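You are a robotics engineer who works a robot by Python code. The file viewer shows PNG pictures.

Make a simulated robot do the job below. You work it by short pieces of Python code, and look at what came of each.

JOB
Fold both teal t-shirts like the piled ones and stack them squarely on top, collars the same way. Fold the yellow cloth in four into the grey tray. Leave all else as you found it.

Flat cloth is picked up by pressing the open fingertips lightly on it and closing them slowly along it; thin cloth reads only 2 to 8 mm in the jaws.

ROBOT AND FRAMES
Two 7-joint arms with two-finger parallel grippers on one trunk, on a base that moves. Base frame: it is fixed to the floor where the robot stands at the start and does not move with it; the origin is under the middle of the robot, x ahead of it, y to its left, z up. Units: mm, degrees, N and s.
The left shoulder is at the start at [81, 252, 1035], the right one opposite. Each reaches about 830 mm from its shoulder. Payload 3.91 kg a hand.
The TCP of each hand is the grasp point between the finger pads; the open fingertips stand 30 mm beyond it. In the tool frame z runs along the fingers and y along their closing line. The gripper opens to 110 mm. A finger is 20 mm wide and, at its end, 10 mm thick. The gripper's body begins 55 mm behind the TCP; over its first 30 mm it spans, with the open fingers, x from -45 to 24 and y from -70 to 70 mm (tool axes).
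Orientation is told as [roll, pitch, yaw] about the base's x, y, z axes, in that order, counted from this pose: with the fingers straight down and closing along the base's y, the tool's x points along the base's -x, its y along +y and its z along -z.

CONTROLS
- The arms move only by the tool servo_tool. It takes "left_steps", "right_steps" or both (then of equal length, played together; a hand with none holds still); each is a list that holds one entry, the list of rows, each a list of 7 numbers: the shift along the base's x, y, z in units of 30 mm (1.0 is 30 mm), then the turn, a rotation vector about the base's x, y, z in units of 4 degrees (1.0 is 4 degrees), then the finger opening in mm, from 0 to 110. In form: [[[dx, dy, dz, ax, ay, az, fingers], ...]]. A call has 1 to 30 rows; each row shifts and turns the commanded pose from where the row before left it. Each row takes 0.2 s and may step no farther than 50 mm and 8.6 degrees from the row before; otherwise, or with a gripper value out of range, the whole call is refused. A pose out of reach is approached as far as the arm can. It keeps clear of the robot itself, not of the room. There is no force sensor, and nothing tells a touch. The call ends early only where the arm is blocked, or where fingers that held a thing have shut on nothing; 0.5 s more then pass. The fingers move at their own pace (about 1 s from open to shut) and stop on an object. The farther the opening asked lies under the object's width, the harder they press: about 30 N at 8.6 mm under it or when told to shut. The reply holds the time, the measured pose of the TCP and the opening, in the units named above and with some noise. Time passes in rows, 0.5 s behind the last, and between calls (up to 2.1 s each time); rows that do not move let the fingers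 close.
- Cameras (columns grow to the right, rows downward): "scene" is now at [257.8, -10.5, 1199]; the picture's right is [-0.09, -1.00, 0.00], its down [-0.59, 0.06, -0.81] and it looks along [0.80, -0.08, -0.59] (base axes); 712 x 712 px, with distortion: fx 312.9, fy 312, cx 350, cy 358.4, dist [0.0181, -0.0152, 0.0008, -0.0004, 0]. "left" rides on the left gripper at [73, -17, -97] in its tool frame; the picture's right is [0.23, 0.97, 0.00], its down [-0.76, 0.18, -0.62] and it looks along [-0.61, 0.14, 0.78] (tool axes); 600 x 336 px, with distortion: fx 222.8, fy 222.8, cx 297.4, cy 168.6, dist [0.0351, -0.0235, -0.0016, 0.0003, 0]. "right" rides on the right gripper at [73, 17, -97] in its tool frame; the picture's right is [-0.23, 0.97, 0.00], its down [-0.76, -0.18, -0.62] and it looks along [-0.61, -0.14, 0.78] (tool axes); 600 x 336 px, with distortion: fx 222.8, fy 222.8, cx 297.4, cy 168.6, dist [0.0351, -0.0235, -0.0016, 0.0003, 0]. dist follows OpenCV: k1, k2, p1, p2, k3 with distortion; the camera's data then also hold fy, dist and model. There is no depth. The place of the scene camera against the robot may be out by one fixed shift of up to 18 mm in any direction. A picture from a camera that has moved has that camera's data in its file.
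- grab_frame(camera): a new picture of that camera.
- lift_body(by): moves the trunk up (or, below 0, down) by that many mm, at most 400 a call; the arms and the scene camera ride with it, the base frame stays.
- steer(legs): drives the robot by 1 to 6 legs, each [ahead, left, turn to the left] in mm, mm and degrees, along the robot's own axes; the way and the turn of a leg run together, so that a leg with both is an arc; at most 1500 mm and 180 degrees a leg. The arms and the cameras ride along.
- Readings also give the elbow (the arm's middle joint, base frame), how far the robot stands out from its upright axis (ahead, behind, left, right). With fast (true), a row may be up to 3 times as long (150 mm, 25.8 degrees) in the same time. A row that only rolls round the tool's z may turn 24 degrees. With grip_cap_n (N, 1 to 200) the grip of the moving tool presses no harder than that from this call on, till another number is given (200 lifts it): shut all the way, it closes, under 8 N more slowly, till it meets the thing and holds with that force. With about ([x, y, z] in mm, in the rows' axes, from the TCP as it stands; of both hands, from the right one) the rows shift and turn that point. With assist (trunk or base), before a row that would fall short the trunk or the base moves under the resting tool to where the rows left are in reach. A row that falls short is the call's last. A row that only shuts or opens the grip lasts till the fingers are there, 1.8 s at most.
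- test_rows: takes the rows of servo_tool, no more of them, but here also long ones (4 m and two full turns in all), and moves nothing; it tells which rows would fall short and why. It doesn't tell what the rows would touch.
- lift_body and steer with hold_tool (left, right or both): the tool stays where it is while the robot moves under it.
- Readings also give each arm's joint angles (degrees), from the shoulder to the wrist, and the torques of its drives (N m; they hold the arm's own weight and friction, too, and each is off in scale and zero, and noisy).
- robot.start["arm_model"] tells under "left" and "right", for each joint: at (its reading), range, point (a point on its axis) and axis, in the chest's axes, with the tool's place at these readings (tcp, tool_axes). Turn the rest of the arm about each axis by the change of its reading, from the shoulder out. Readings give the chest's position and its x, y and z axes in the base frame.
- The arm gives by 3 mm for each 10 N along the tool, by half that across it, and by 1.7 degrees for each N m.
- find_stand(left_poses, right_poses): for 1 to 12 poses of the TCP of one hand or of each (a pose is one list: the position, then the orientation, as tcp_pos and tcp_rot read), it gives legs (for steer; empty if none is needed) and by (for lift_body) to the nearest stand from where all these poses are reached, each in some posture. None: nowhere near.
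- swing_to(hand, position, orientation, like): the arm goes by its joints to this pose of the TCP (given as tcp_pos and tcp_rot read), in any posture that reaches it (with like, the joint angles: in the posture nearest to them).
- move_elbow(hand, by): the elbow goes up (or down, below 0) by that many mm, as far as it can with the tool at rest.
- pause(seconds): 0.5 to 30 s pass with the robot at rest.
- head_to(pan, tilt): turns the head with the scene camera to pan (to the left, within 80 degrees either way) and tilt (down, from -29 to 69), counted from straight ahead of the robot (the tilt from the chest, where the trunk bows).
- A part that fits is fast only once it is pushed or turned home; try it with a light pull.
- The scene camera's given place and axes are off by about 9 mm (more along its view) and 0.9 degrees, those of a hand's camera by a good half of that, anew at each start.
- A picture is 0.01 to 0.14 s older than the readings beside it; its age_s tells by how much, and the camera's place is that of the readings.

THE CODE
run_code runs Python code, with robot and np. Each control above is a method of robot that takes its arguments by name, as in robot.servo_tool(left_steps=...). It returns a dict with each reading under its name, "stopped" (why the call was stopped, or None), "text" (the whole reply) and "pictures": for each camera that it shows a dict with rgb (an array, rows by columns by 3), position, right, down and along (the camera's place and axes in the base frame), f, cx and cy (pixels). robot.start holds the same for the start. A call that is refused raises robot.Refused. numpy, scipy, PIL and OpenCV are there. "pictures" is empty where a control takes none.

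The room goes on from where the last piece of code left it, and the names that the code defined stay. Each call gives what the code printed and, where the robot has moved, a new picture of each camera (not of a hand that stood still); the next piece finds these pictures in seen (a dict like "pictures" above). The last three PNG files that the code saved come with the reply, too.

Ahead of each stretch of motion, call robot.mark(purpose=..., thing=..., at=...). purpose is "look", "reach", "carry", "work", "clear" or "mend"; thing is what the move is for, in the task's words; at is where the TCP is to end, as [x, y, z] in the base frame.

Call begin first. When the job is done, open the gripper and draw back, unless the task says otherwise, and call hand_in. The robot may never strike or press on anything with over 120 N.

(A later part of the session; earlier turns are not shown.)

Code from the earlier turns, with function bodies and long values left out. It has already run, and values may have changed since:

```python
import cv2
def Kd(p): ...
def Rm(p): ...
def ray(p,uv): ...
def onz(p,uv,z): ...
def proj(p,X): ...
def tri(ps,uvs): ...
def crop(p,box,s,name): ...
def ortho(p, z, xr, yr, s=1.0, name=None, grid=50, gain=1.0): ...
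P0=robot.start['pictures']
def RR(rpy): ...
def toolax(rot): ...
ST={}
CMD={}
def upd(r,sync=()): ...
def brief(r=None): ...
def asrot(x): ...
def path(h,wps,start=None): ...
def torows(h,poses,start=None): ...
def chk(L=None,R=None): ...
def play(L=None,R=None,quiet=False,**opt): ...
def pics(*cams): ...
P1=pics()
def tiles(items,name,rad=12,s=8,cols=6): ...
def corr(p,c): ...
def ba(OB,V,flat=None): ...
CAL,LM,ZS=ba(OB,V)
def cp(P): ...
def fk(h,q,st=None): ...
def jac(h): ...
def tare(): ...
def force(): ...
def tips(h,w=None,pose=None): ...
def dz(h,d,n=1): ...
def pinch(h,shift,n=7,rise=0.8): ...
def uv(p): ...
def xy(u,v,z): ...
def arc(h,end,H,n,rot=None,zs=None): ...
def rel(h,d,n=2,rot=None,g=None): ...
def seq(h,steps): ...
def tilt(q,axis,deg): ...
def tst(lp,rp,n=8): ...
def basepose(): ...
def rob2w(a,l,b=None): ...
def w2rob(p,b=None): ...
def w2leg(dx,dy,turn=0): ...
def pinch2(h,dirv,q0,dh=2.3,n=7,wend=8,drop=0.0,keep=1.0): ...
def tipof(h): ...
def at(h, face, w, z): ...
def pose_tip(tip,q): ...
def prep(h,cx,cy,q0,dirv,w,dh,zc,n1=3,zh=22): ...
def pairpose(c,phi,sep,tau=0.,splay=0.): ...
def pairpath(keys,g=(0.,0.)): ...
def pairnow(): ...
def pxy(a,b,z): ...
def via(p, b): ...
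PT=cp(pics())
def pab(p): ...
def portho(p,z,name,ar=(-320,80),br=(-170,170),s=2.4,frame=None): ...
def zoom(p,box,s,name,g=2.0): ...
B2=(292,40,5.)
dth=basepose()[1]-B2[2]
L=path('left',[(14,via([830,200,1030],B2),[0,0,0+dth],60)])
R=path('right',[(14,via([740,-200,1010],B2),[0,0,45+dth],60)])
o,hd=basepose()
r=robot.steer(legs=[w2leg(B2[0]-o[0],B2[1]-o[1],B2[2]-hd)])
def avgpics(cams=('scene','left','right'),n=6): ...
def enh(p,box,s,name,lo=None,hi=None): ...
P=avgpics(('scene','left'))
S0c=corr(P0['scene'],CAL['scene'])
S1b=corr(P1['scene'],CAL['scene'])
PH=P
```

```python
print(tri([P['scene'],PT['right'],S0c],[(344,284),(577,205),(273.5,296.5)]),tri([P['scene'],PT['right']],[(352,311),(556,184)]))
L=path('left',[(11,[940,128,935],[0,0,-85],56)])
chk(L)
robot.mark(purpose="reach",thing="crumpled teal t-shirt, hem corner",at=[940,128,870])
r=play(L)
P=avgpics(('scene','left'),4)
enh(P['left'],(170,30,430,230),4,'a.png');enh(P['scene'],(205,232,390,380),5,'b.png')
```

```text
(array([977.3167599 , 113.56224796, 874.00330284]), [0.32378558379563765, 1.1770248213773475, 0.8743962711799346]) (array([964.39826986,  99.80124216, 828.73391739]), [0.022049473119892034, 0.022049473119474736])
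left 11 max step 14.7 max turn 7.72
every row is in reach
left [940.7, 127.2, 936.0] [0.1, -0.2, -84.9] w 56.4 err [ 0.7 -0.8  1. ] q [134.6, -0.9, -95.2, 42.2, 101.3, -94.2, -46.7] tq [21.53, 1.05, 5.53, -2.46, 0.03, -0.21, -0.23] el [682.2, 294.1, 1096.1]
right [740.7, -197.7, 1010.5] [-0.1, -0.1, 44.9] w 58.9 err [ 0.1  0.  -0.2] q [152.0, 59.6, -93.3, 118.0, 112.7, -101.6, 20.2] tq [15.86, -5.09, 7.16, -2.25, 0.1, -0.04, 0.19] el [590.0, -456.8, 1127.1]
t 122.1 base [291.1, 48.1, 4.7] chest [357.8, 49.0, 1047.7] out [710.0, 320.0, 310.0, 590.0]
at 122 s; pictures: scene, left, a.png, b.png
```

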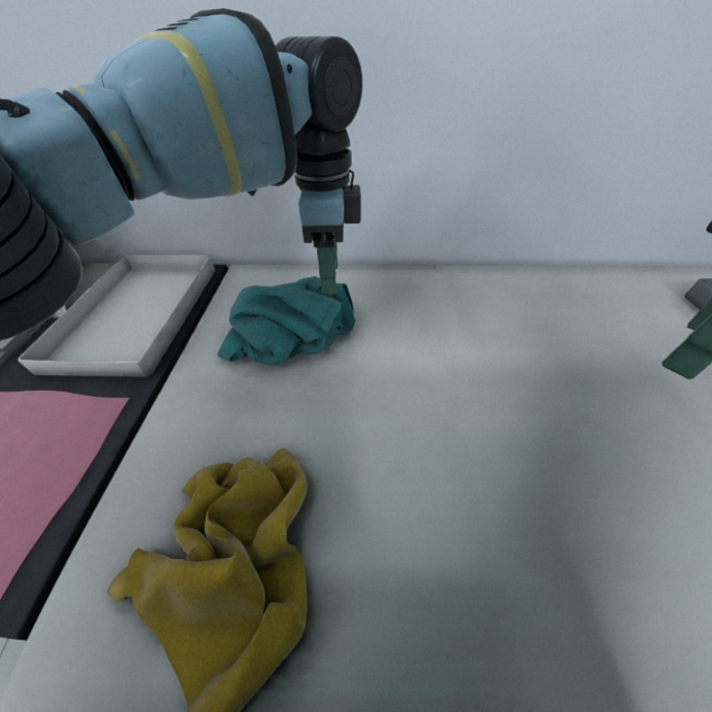

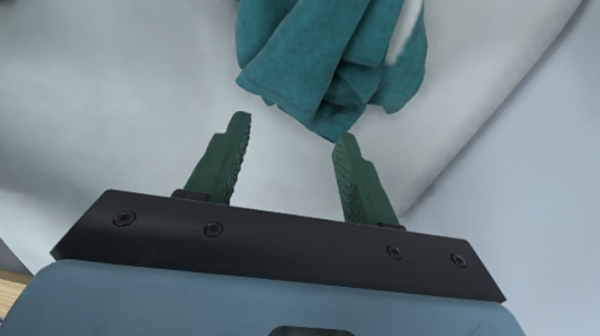

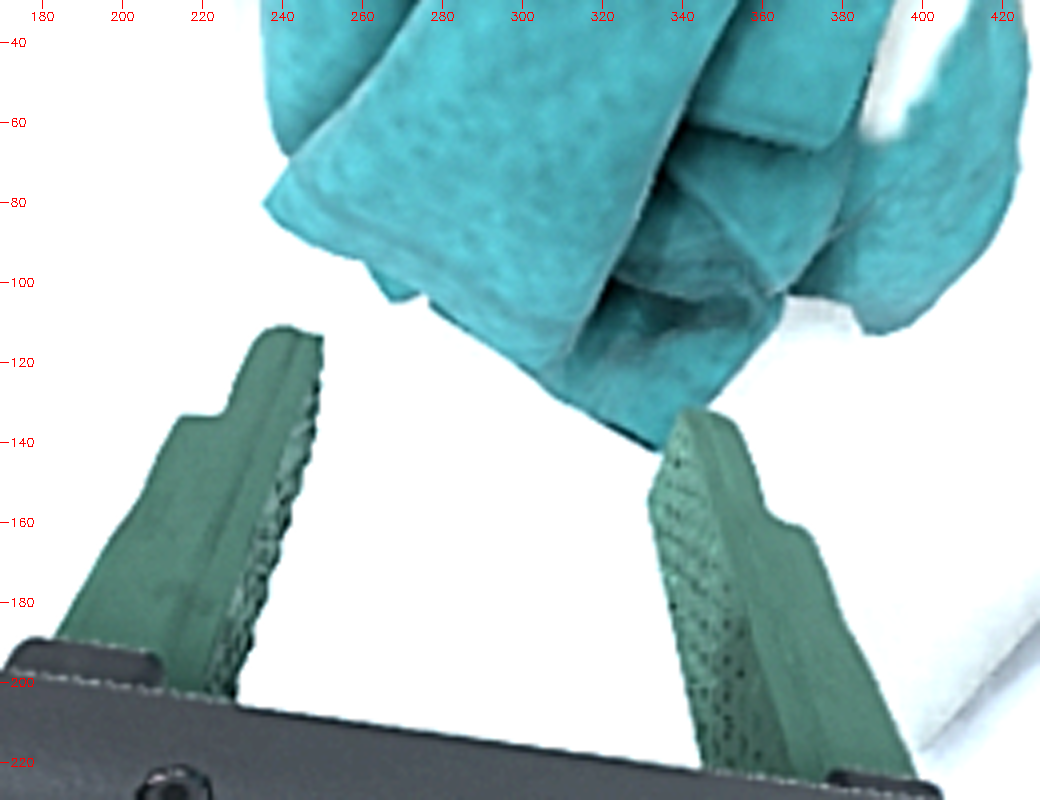

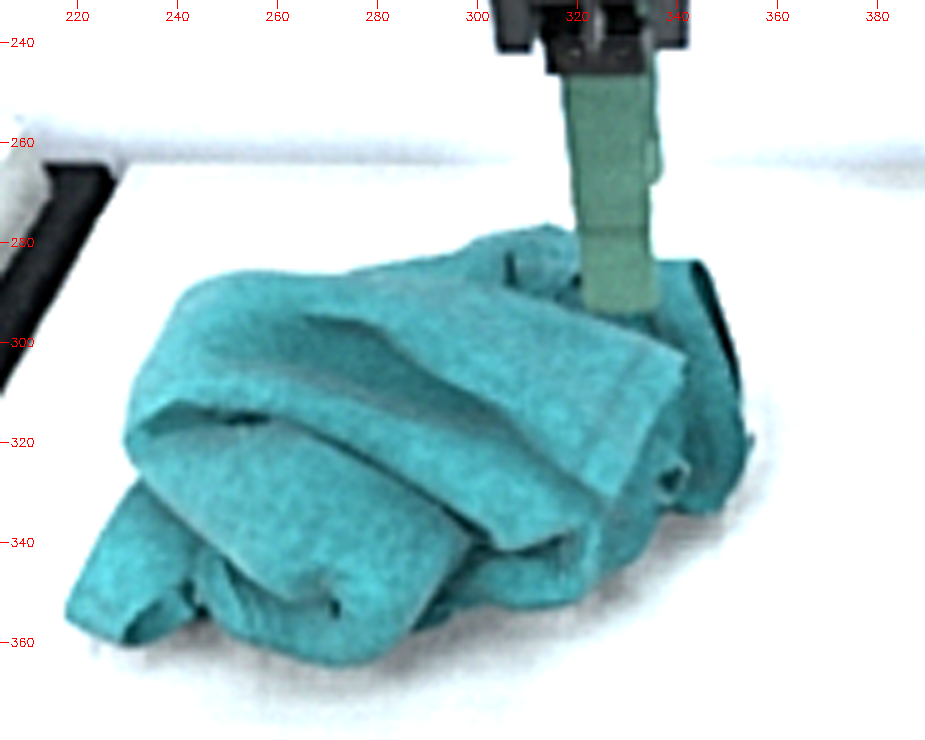

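```python
P=avgpics(('scene','left'),10)
def enh2(p,box,s,name,sig=6,k=1.0):
    x0,y0,x1,y1=box; im=p['rgb'].astype(np.float32); g=im[...,1]*0.6+im[...,2]*0.4
    m=(im[...,1]>im[...,0]*1.25)|(im[...,1]>im[...,2]*1.6)
    v=g[y0:y1,x0:x1][m[y0:y1,x0:x1]]; lo,hi=np.percentile(v,1),np.percentile(v,99.7)
    o=np.clip((g-lo)/(hi-lo),0,1.0)*235
    o=np.where(m,o,255); crop(np.repeat(o[...,None],3,2).astype(np.uint8),box,s,name)
enh2(P['left'],(220,0,380,150),6,'a.png');enh2(P['scene'],(280,275,365,360),11,'b.png')
print(tri([P['scene'],P['left']],[(327,331),(235.5,80)]),tri([P['scene'],P['left']],[(341,303),(306,124)]))
```

```text
(array([889.2129164 , 130.61757351, 848.01544212]), [1.4959348100804242, 1.495934810080329]) (array([955.0466944 , 114.83465444, 853.53118383]), [2.9785645453397254, 2.978564545339769])
at 122 s; pictures: a.png, b.png
```

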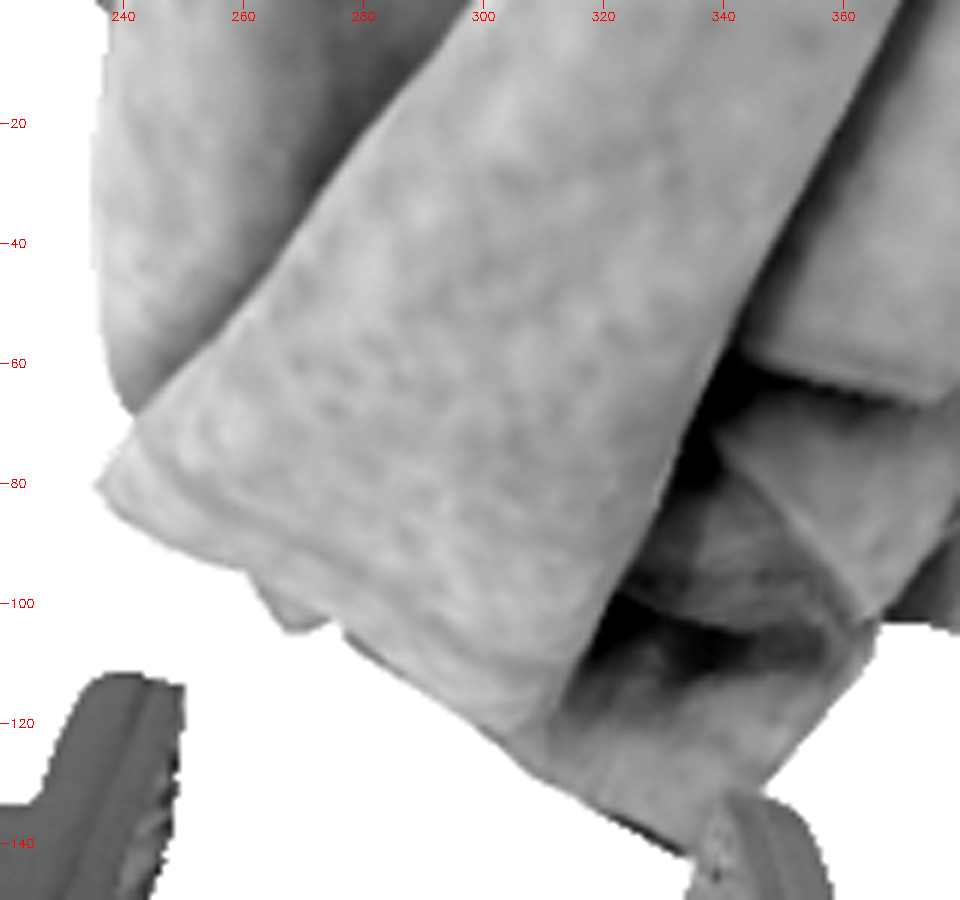

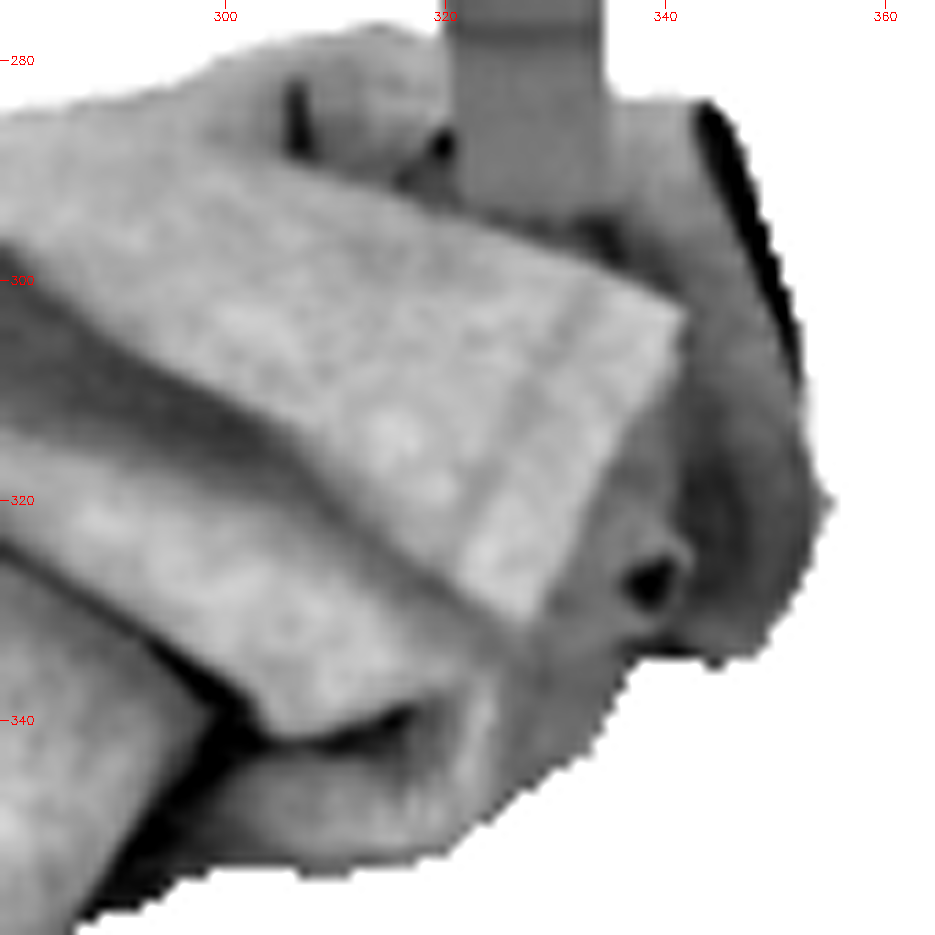

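```python
def epi(p1,uv1,p2,poly,zr=(800,900)):
    # point on ray of p1 whose projection in p2 is nearest to a polyline
    poly=np.array(poly,float); pts=np.vstack([np.linspace(a,b,40) for a,b in zip(poly[:-1],poly[1:])]); best=None
    for z in np.arange(*zr,1.):
        X=onz(p1,uv1,z)[0]; d=np.linalg.norm(pts-proj(p2,X)[0],axis=1).min()
        if best is None or d<best[0]: best=(d,X)
    return best[1].round(1),round(best[0],1)
side=[(327,331),(315,322),(305,314),(291,307),(280,298)]
for q in [(243,68),(257,54),(273,31),(296,1)]: print(q,epi(P['left'],q,P['scene'],side))
print('ridge',tri([P['scene'],PH['left']],[(305,341.5),(257,98.5)]),tri([P['scene'],PH['left']],[(322,337),(235,101)]))
print(epi(P['left'],(240,67),P['scene'],[(305,342),(317,337),(324,336)]))
```

```text
(243, 68) (array([894.4, 140.9, 850. ]), np.float64(0.2))
(257, 54) (array([903.4, 155.2, 855. ]), np.float64(0.0))
(273, 31) (array([911.6, 174.2, 864. ]), np.float64(0.2))
(296, 1) (array([921.2, 193.9, 867. ]), np.float64(0.1))
ridge (array([881.43171569, 163.74822162, 832.38516053]), [3.1789061094885698, 3.17890610948843]) (array([887.5780099 , 136.82184154, 839.12710053]), [4.164796907913839, 4.164796907914135])
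(array([890.1, 136.4, 836. ]), np.float64(0.8))
at 122 s; pictures: none, as the robot has not moved
```

```python
def dirv(az): return np.array([np.cos(np.radians(az)),np.sin(np.radians(az)),0])
def lean(yaw,az,deg): return tilt([0,0,yaw],np.cross(dirv(az),[0,0,1.]),deg)
q=lean(-60,30,35); tz=toolax(q)[:,2]; tip=np.array([904,138.5,847.5])
L=path('left',[(6,pose_tip(tip-38*tz,q),q,38),(4,pose_tip(tip,q),None,None)])
chk(L)
r=play(L)
P=avgpics(('scene','left'),4)
enh(P['left'],(200,50,400,200),5,'a.png');enh(P['scene'],(265,262,390,380),7,'b.png')
```

```text
left 10 max step 20.7 max turn 7.12
every row is in reach
left [889.8, 128.9, 872.2] [35.2, 0.0, -59.9] w 38.4 err [ 0.7 -1.   0.1] q [139.8, 7.3, -112.0, 89.5, 72.2, -80.9, 20.3] tq [18.37, 0.41, 6.87, -3.41, -0.56, -0.21, -0.25] el [674.1, 343.0, 1119.0]
right [740.7, -197.8, 1010.5] [-0.1, -0.1, 44.9] w 58.9 err [ 0.1 -0.1 -0.2] q [151.9, 59.6, -93.4, 118.1, 112.6, -101.5, 20.2] tq [16.06, -5.06, 6.96, -2.25, 0.1, -0.02, 0.2] el [590.0, -457.1, 1128.1]
t 124.6 base [291.1, 48.2, 4.7] chest [357.7, 48.9, 1048.8] out [640.0, 320.0, 340.0, 590.0]
at 125 s; pictures: scene, left, a.png, b.png
```

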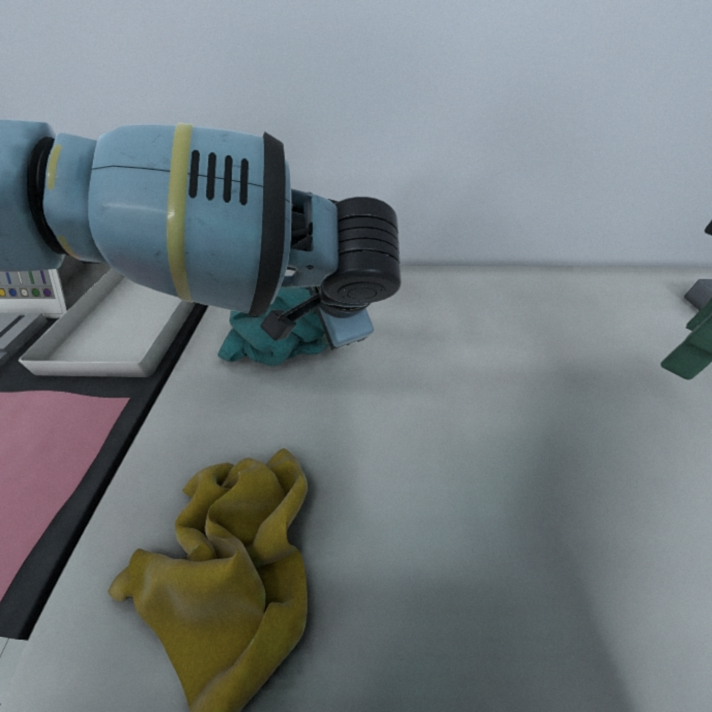

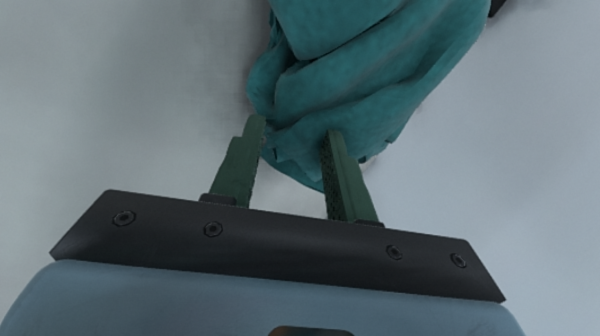

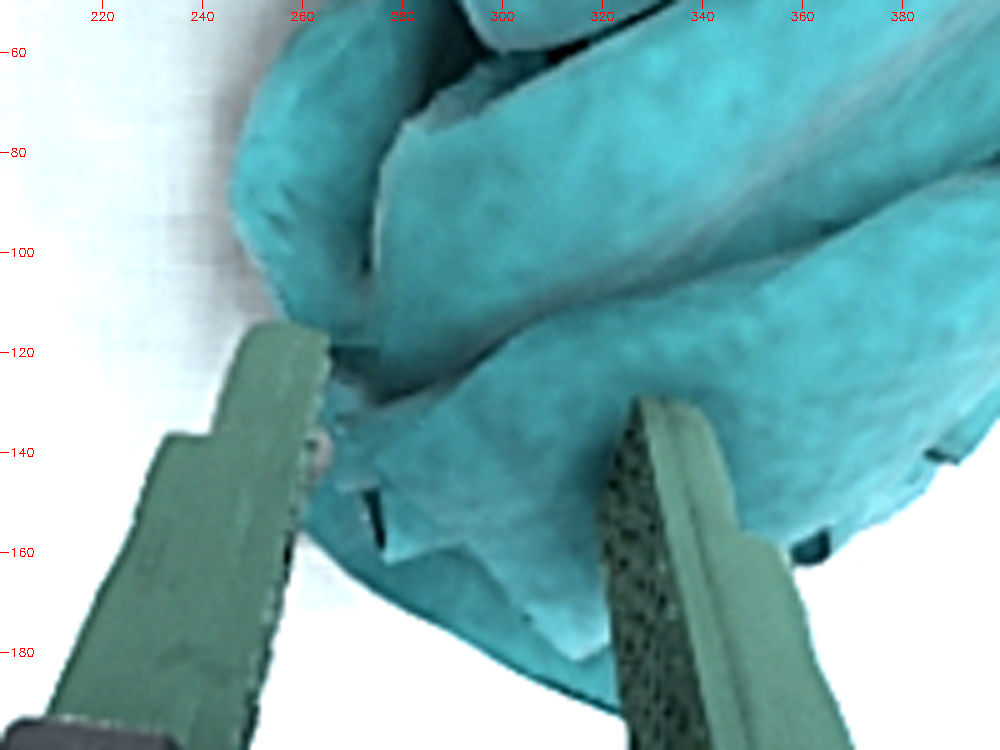

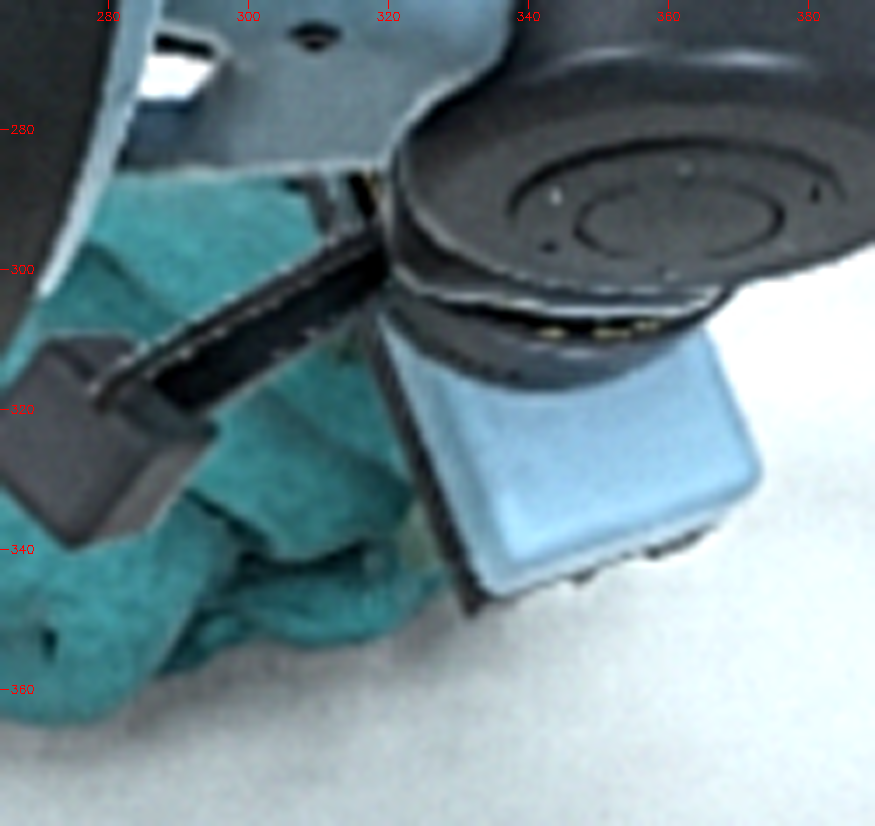

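```python
robot.mark(purpose="work",thing="crumpled teal t-shirt, take hem corner",at=list(CMD['left'][0]))
L=seq('left',[(5,[-1,-1,1.5],None,8),(1,[0,0,0],None,0),(1,[0,0,0],None,0)])
r=play(L)
P=avgpics(('left',),3); enh(P['left'],(200,50,400,200),5,'a.png')
if ST['left_grip_width']>0.8:
    r=play(seq('left',[(4,[-25,-45,60],None,None)]))
    P=avgpics(('scene','left'),3); enh(P['left'],(170,0,430,200),4,'b.png')
```

```text
left [888.9, 127.9, 874.3] [35.1, -0.1, -59.9] w 2.8 err [ 0.8 -1.   0.7] q [139.9, 7.2, -111.8, 89.7, 72.3, -81.2, 20.3] tq [19.13, 1.42, 7.58, -3.46, -0.56, -0.29, -0.22] el [674.0, 343.0, 1120.2]
right [740.7, -197.8, 1010.5] [-0.1, -0.1, 44.9] w 58.9 err [ 0.1 -0.1 -0.2] q [151.9, 59.6, -93.4, 118.1, 112.6, -101.5, 20.2] tq [15.96, -5.18, 7.08, -2.25, 0.12, -0.03, 0.21] el [590.0, -457.1, 1128.1]
t 127.5 base [291.1, 48.2, 4.7] chest [357.8, 48.9, 1048.7] out [630.0, 320.0, 340.0, 590.0]
left [864.0, 83.1, 934.0] [35.1, -0.1, -59.9] w 2.8 err [ 0.9 -0.8  0.4] q [145.2, 2.3, -106.6, 88.6, 78.9, -87.1, 20.7] tq [17.37, 2.51, 7.32, -3.93, -0.63, -0.24, -0.28] el [667.0, 313.1, 1153.1]
right [740.8, -197.7, 1010.4] [-0.1, -0.1, 44.9] w 58.9 err [ 0.2  0.  -0.3] q [151.8, 59.6, -93.5, 118.1, 112.5, -101.4, 20.2] tq [15.79, -4.81, 7.19, -2.25, 0.1, -0.01, 0.2] el [590.0, -457.1, 1128.1]
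t 128.8 base [291.1, 48.1, 4.7] chest [357.9, 48.7, 1049.4] out [600.0, 320.0, 320.0, 590.0]
at 129 s; pictures: scene, left, a.png, b.png
```

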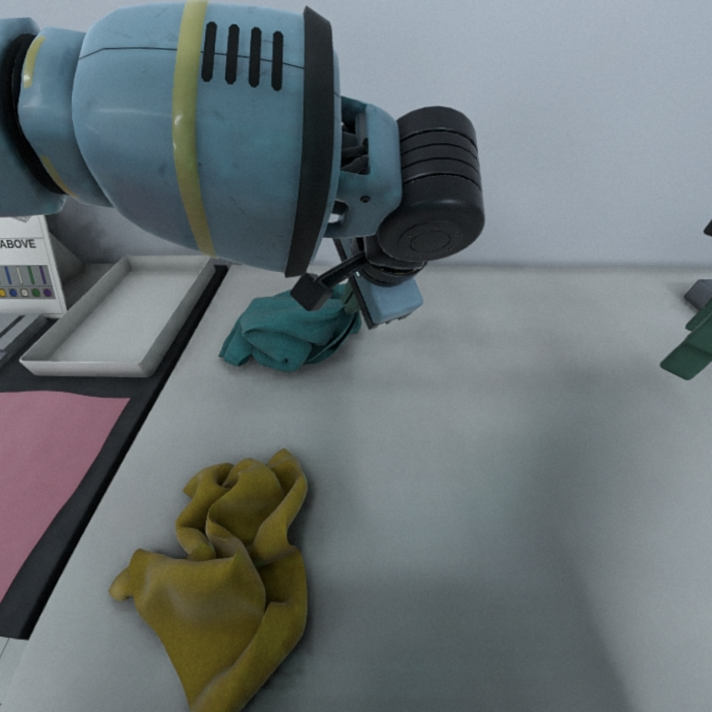

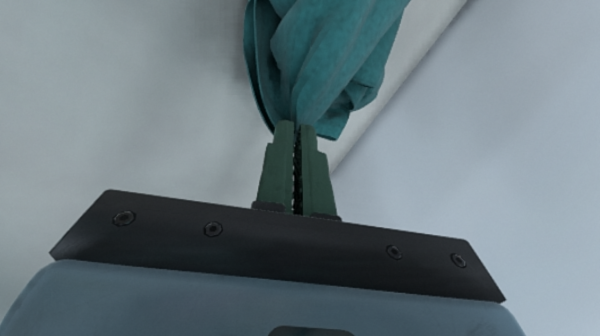

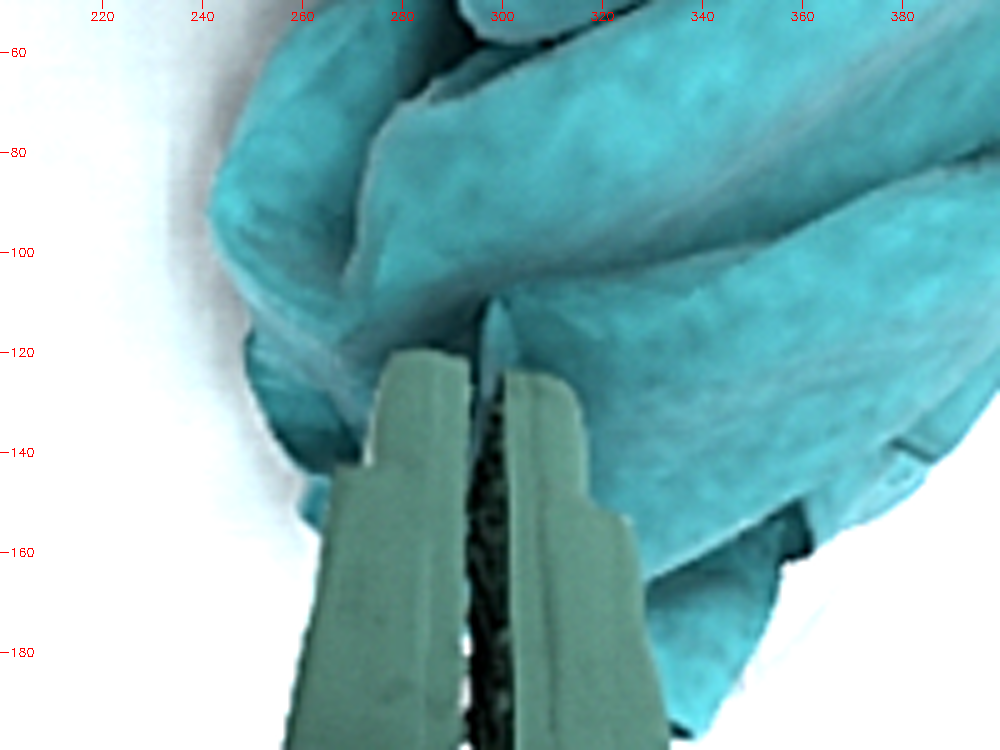

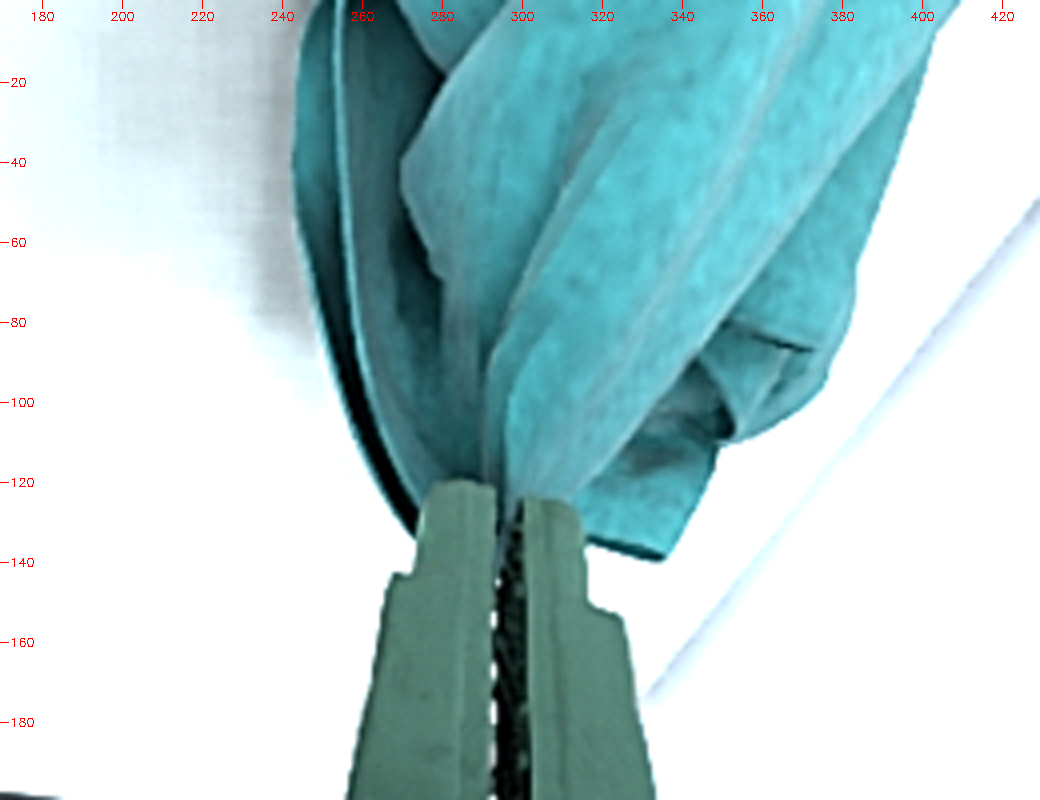

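```python
q1=lean(-75,15,50);q2=lean(-105,-15,72)
L=path('left',[(6,pose_tip([885,20,1100],q1),q1,None),(9,pose_tip([885,0,1430],q2),q2,None)])
chk(L)
robot.mark(purpose="work",thing="crumpled teal t-shirt, let it hang out",at=list(L[-1][0]))
```

```text
left 15 max step 38.1 max turn 4.12
left hand would fall short: row 10, 11, 12, 13, 14, 15 (row 10: the arm would meet the robot's body; short by 33.0 mm and 4.0 degrees; the last pose is in reach with the trunk moved by 100.0 mm; with assist the robot looks for a place from which the rows are in reach)
at 129 s; pictures: scene
```

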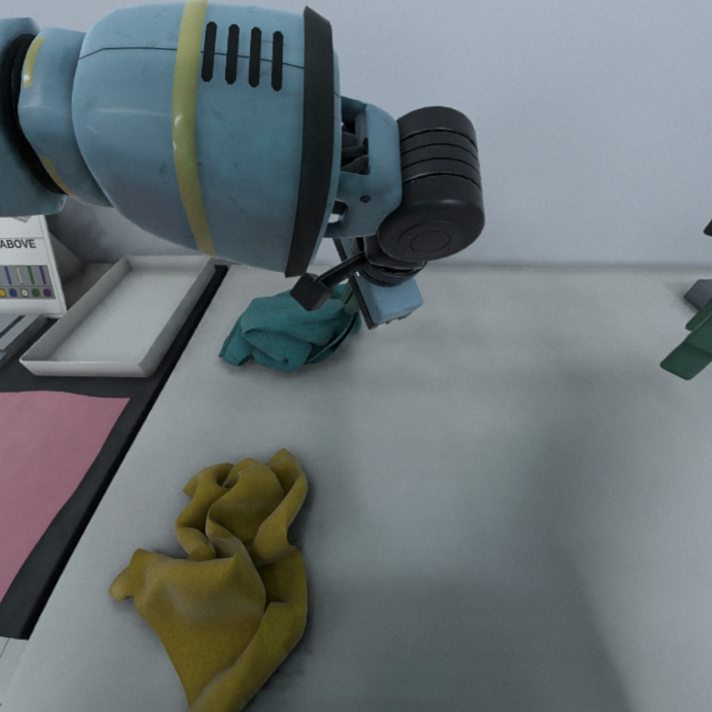

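```python
for az,tl,tp in [(-30,80,[900,40,1430]),(-45,80,[880,0,1430]),(-30,90,[900,20,1430]),(-45,90,[860,-20,1430])]:
    q1=lean(-100,-10,45);q2=lean(az-90,az,tl)
    L=path('left',[(7,pose_tip([tp[0],tp[1]+10,1100],q1),q1,None),(10,pose_tip(tp,q2),q2,None)])
    chk(L)
```

```text
left 17 max step 33.9 max turn 5.88
every row is in reach
left 17 max step 33.9 max turn 5.88
every row is in reach
left 17 max step 33.0 max turn 5.88
every row is in reach
left 17 max step 33.0 max turn 5.88
left hand would fall short: row 12, 15, 16, 17 (row 12: the arm would meet the robot's body; short by 19.0 mm and 4.0 degrees; another posture of the arm reaches the last pose; with assist the robot looks for a place from which the rows are in reach)
at 129 s; pictures: scene
```

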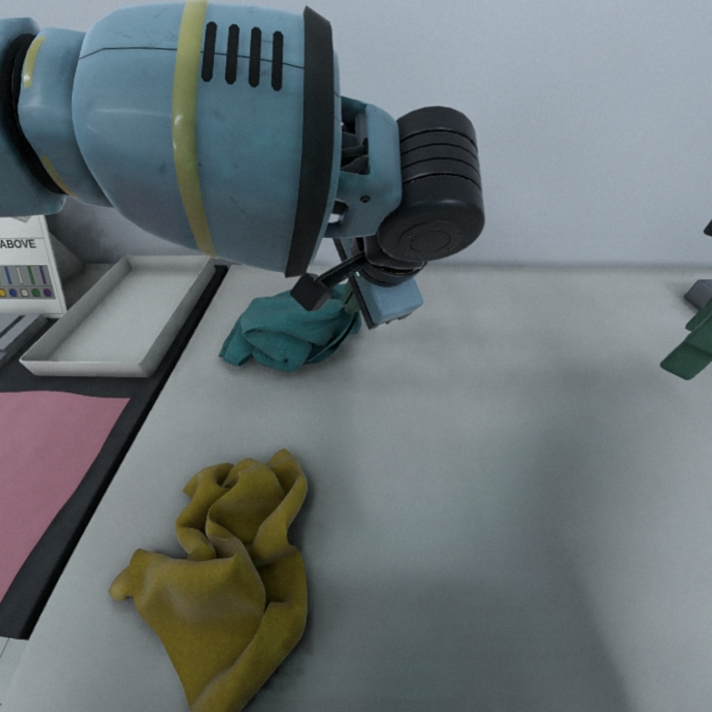

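```python
q1=lean(-100,-10,45);q2=lean(-125,-35,80)
L=path('left',[(7,pose_tip([890,25,1100],q1),q1,None),(11,pose_tip([890,15,1440],q2),q2,None)])
chk(L)
robot.mark(purpose="work",thing="crumpled teal t-shirt, let it hang out",at=list(L[-1][0]))
r=play(L)
r=robot.head_to(pan=-8,tilt=18);upd(r)
```

```text
left 18 max step 30.900000000000002 max turn 5.88
every row is in reach
left [867.0, 31.8, 1445.8] [79.9, -0.2, -124.9] w 2.4 err [ 1.2 -0.1  0.6] q [157.3, 1.0, -48.7, 56.2, 66.2, -67.7, -66.7] tq [16.02, 3.06, 5.06, -1.13, -0.32, 0.99, -0.35] el [620.1, 307.0, 1237.9]
right [740.8, -197.7, 1010.5] [-0.1, -0.1, 44.9] w 58.9 err [ 0.2  0.  -0.2] q [151.9, 59.6, -93.4, 118.0, 112.6, -101.5, 20.2] tq [15.99, -4.7, 7.1, -2.19, 0.13, -0.03, 0.18] el [590.0, -457.1, 1126.9]
t 134.0 base [291.1, 48.1, 4.7] chest [358.0, 49.0, 1048.2] out [600.0, 320.0, 320.0, 590.0]
at 136 s; pictures: scene, left
```

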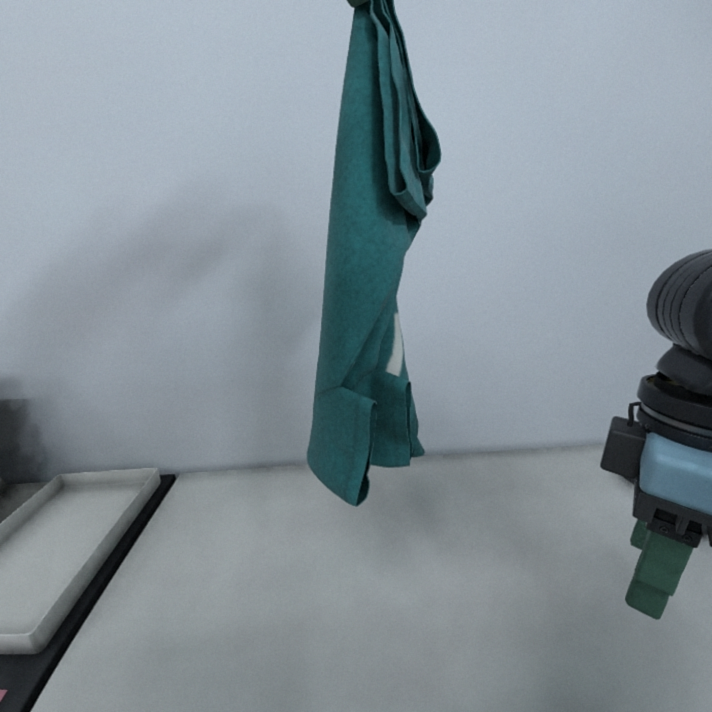

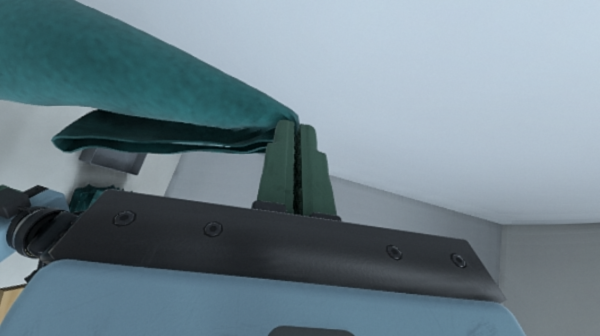

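```python
P=avgpics(('scene','left'),8)
enh(P['scene'],(320,0,470,260),4,'a.png');enh(P['scene'],(290,270,450,520),4,'b.png');enh(P['left'],(30,60,330,190),3.6,'c.png')
print(proj(P['scene'],tipof('left')))
```

```text
[[367.15160628  -9.01468115]]
at 140 s; pictures: a.png, b.png, c.png
```

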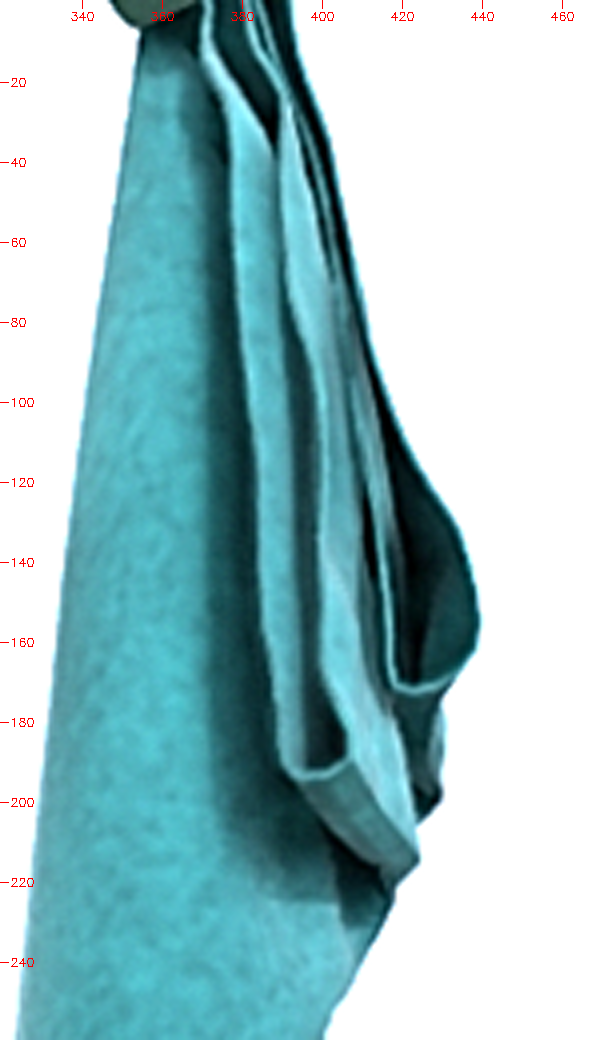

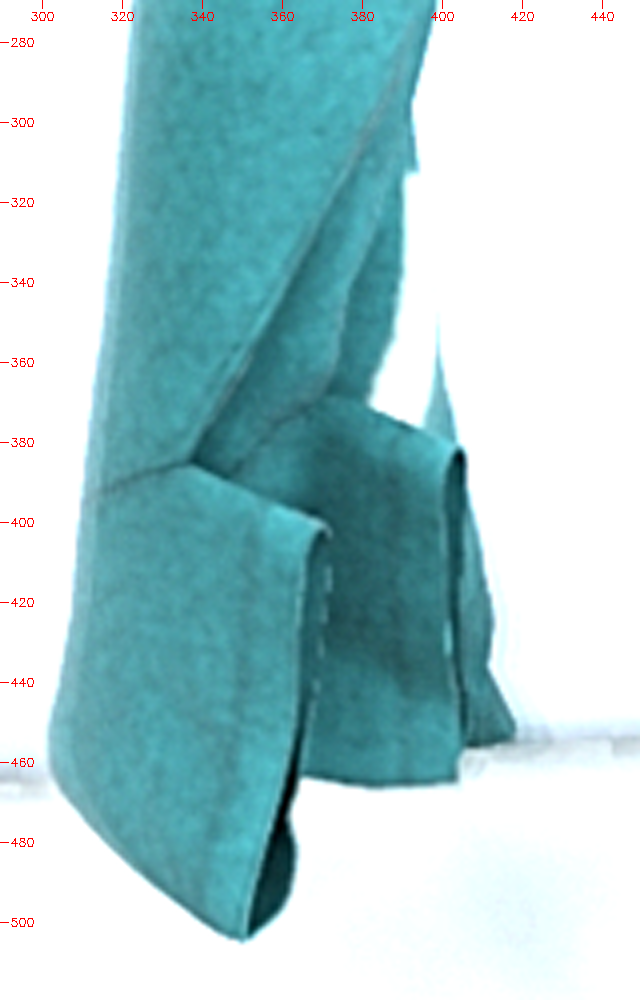

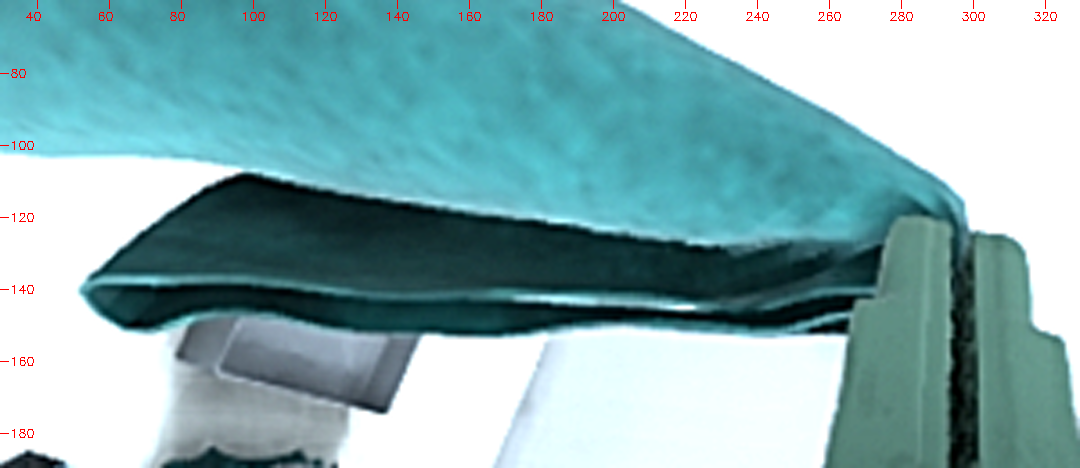

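```python
PH2=P
for a in [(398,193),(424,172),(424,215),(439,155),(429,200)]:
    for b in [(54,140),(67,150),(97,108)]:
        X,e=tri([P['scene'],P['left']],[a,b]); print(a,b,X.round(),np.round(e[0],1))
print(P['scene']['position'],P['left']['position'])
Pr=avgpics(('right',),3)['right']; zoom(Pr,(0,0,600,336),1.6,'a.png',1.3)
```

```text
(398, 193) (54, 140) [ 845.   -6. 1283.] 0.6
(398, 193) (67, 150) [ 843.   -9. 1286.] 4.0
(398, 193) (97, 108) [ 879.  -13. 1290.] 0.1
(424, 172) (54, 140) [ 841.  -16. 1289.] 12.4
(424, 172) (67, 150) [ 840.  -19. 1292.] 7.8
(424, 172) (97, 108) [ 875.  -24. 1297.] 13.2
(424, 215) (54, 140) [ 847.  -26. 1265.] 3.3
(424, 215) (67, 150) [ 845.  -30. 1268.] 1.8
(424, 215) (97, 108) [ 885.  -37. 1270.] 2.9
(439, 155) (54, 140) [ 838.  -20. 1294.] 19.7
(439, 155) (67, 150) [ 836.  -23. 1297.] 15.1
(439, 155) (97, 108) [ 871.  -28. 1303.] 21.4
(429, 200) (54, 140) [ 845.  -25. 1273.] 8.1
(429, 200) (67, 150) [ 843.  -29. 1276.] 3.1
(429, 200) (97, 108) [ 882.  -35. 1279.] 8.3
[ 565.36735111   46.70357016 1230.41137211] [ 825.48822446  151.18671937 1448.67523184]
at 140 s; pictures: a.png
```

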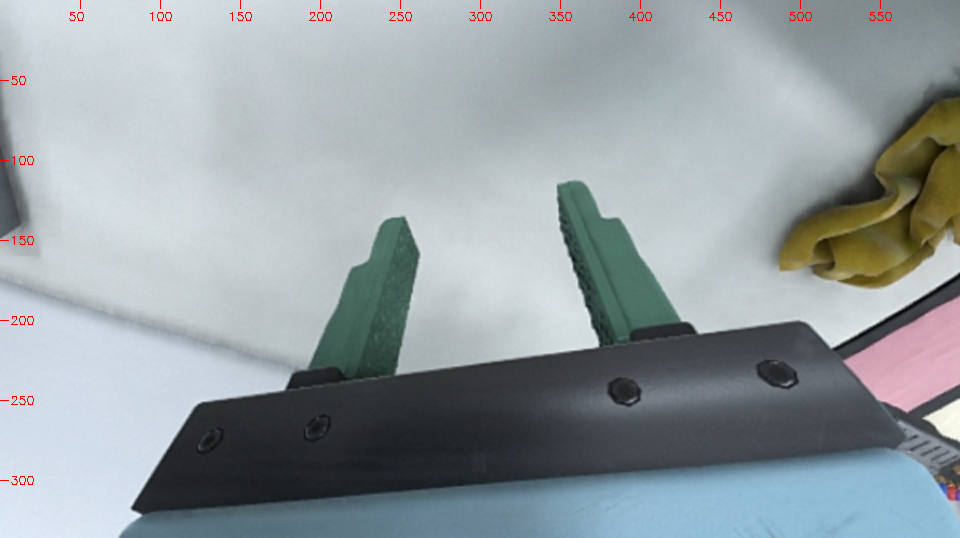

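```python
for az,tl,yo,tp in [(45,90,0,[875,-30,1290]),(30,90,0,[875,-30,1290]),(45,90,180,[875,-30,1290]),(45,90,0,[875,-30,1200]),(30,70,0,[875,-30,1200]),(20,90,0,[890,-60,1290])]:
    q=lean(az+yo,az,tl); tz=toolax(q)[:,2]
    R=path('right',[(12,pose_tip(np.array(tp)-90*tz,q),q,40),(4,pose_tip(tp,q),None,None)])
    print(az,tl,yo,tp,end=' ');print(robot.test_rows(right_steps=[torows('right',R)])['text'])
```

```text
45 90 0 [875, -30, 1290] every row is in reach
30 90 0 [875, -30, 1290] every row is in reach
45 90 180 [875, -30, 1290] every row is in reach
45 90 0 [875, -30, 1200] every row is in reach
30 70 0 [875, -30, 1200] every row is in reach
20 90 0 [890, -60, 1290] every row is in reach
at 140 s; pictures: scene
```

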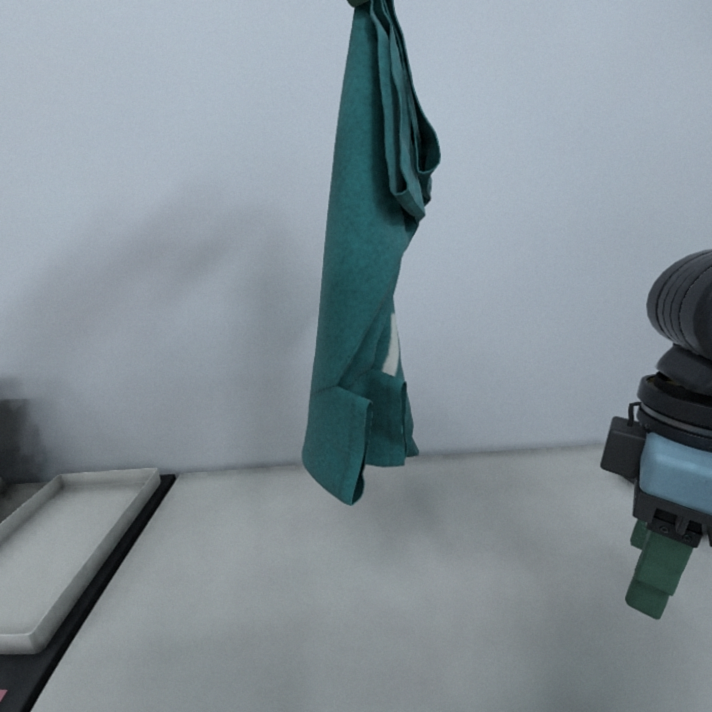

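```python
ql=CMD['left'][1]; ql2=tilt(ql,toolax(ql)[:,2],-42)
q=lean(30,30,88); tz=toolax(q)[:,2]
R=path('right',[(12,pose_tip(np.array([880,-25,1280])-105*tz,q),q,36)])
L=path('left',[(10,pose_tip(tipof('left'),ql2),ql2,None)])
chk(L+[L[-1]]*2,R)
robot.mark(purpose="reach",thing="crumpled teal t-shirt, hanging hem corner",at=[855,-40,1280])
r=play(L,R)
P=avgpics(n=4)
enh(P['scene'],(300,0,470,260),4,'a.png');enh(P['right'],(150,0,450,230),4,'b.png');enh(P['left'],(0,0,330,210),3.2,'c.png')
```

```text
left 12 max step 0.0 max turn 4.2
right 12 max step 24.599999999999998 max turn 7.4
every row is in reach
left [866.2, 31.0, 1445.3] [76.4, -41.2, -115.9] w 2.4 err [ 0.4 -0.9  0.1] q [155.4, -0.7, -43.7, 56.4, 61.8, -70.3, -26.0] tq [15.94, 3.12, 4.68, -0.77, -0.41, 1.01, -0.32] el [626.0, 298.7, 1230.0]
right [763.2, -91.6, 1284.6] [-0.7, -88.1, 30.5] w 35.8 err [ 0.   0.9 -0.1] q [149.9, 58.0, -61.0, 130.1, 62.5, -66.5, 60.9] tq [12.7, -4.1, 5.2, -4.06, -0.78, 0.61, 0.18] el [588.9, -453.9, 1138.0]
t 142.9 base [291.1, 48.2, 4.7] chest [357.9, 48.9, 1048.2] out [600.0, 320.0, 320.0, 590.0]
at 143 s; pictures: scene, right, left, a.png, b.png, c.png
```

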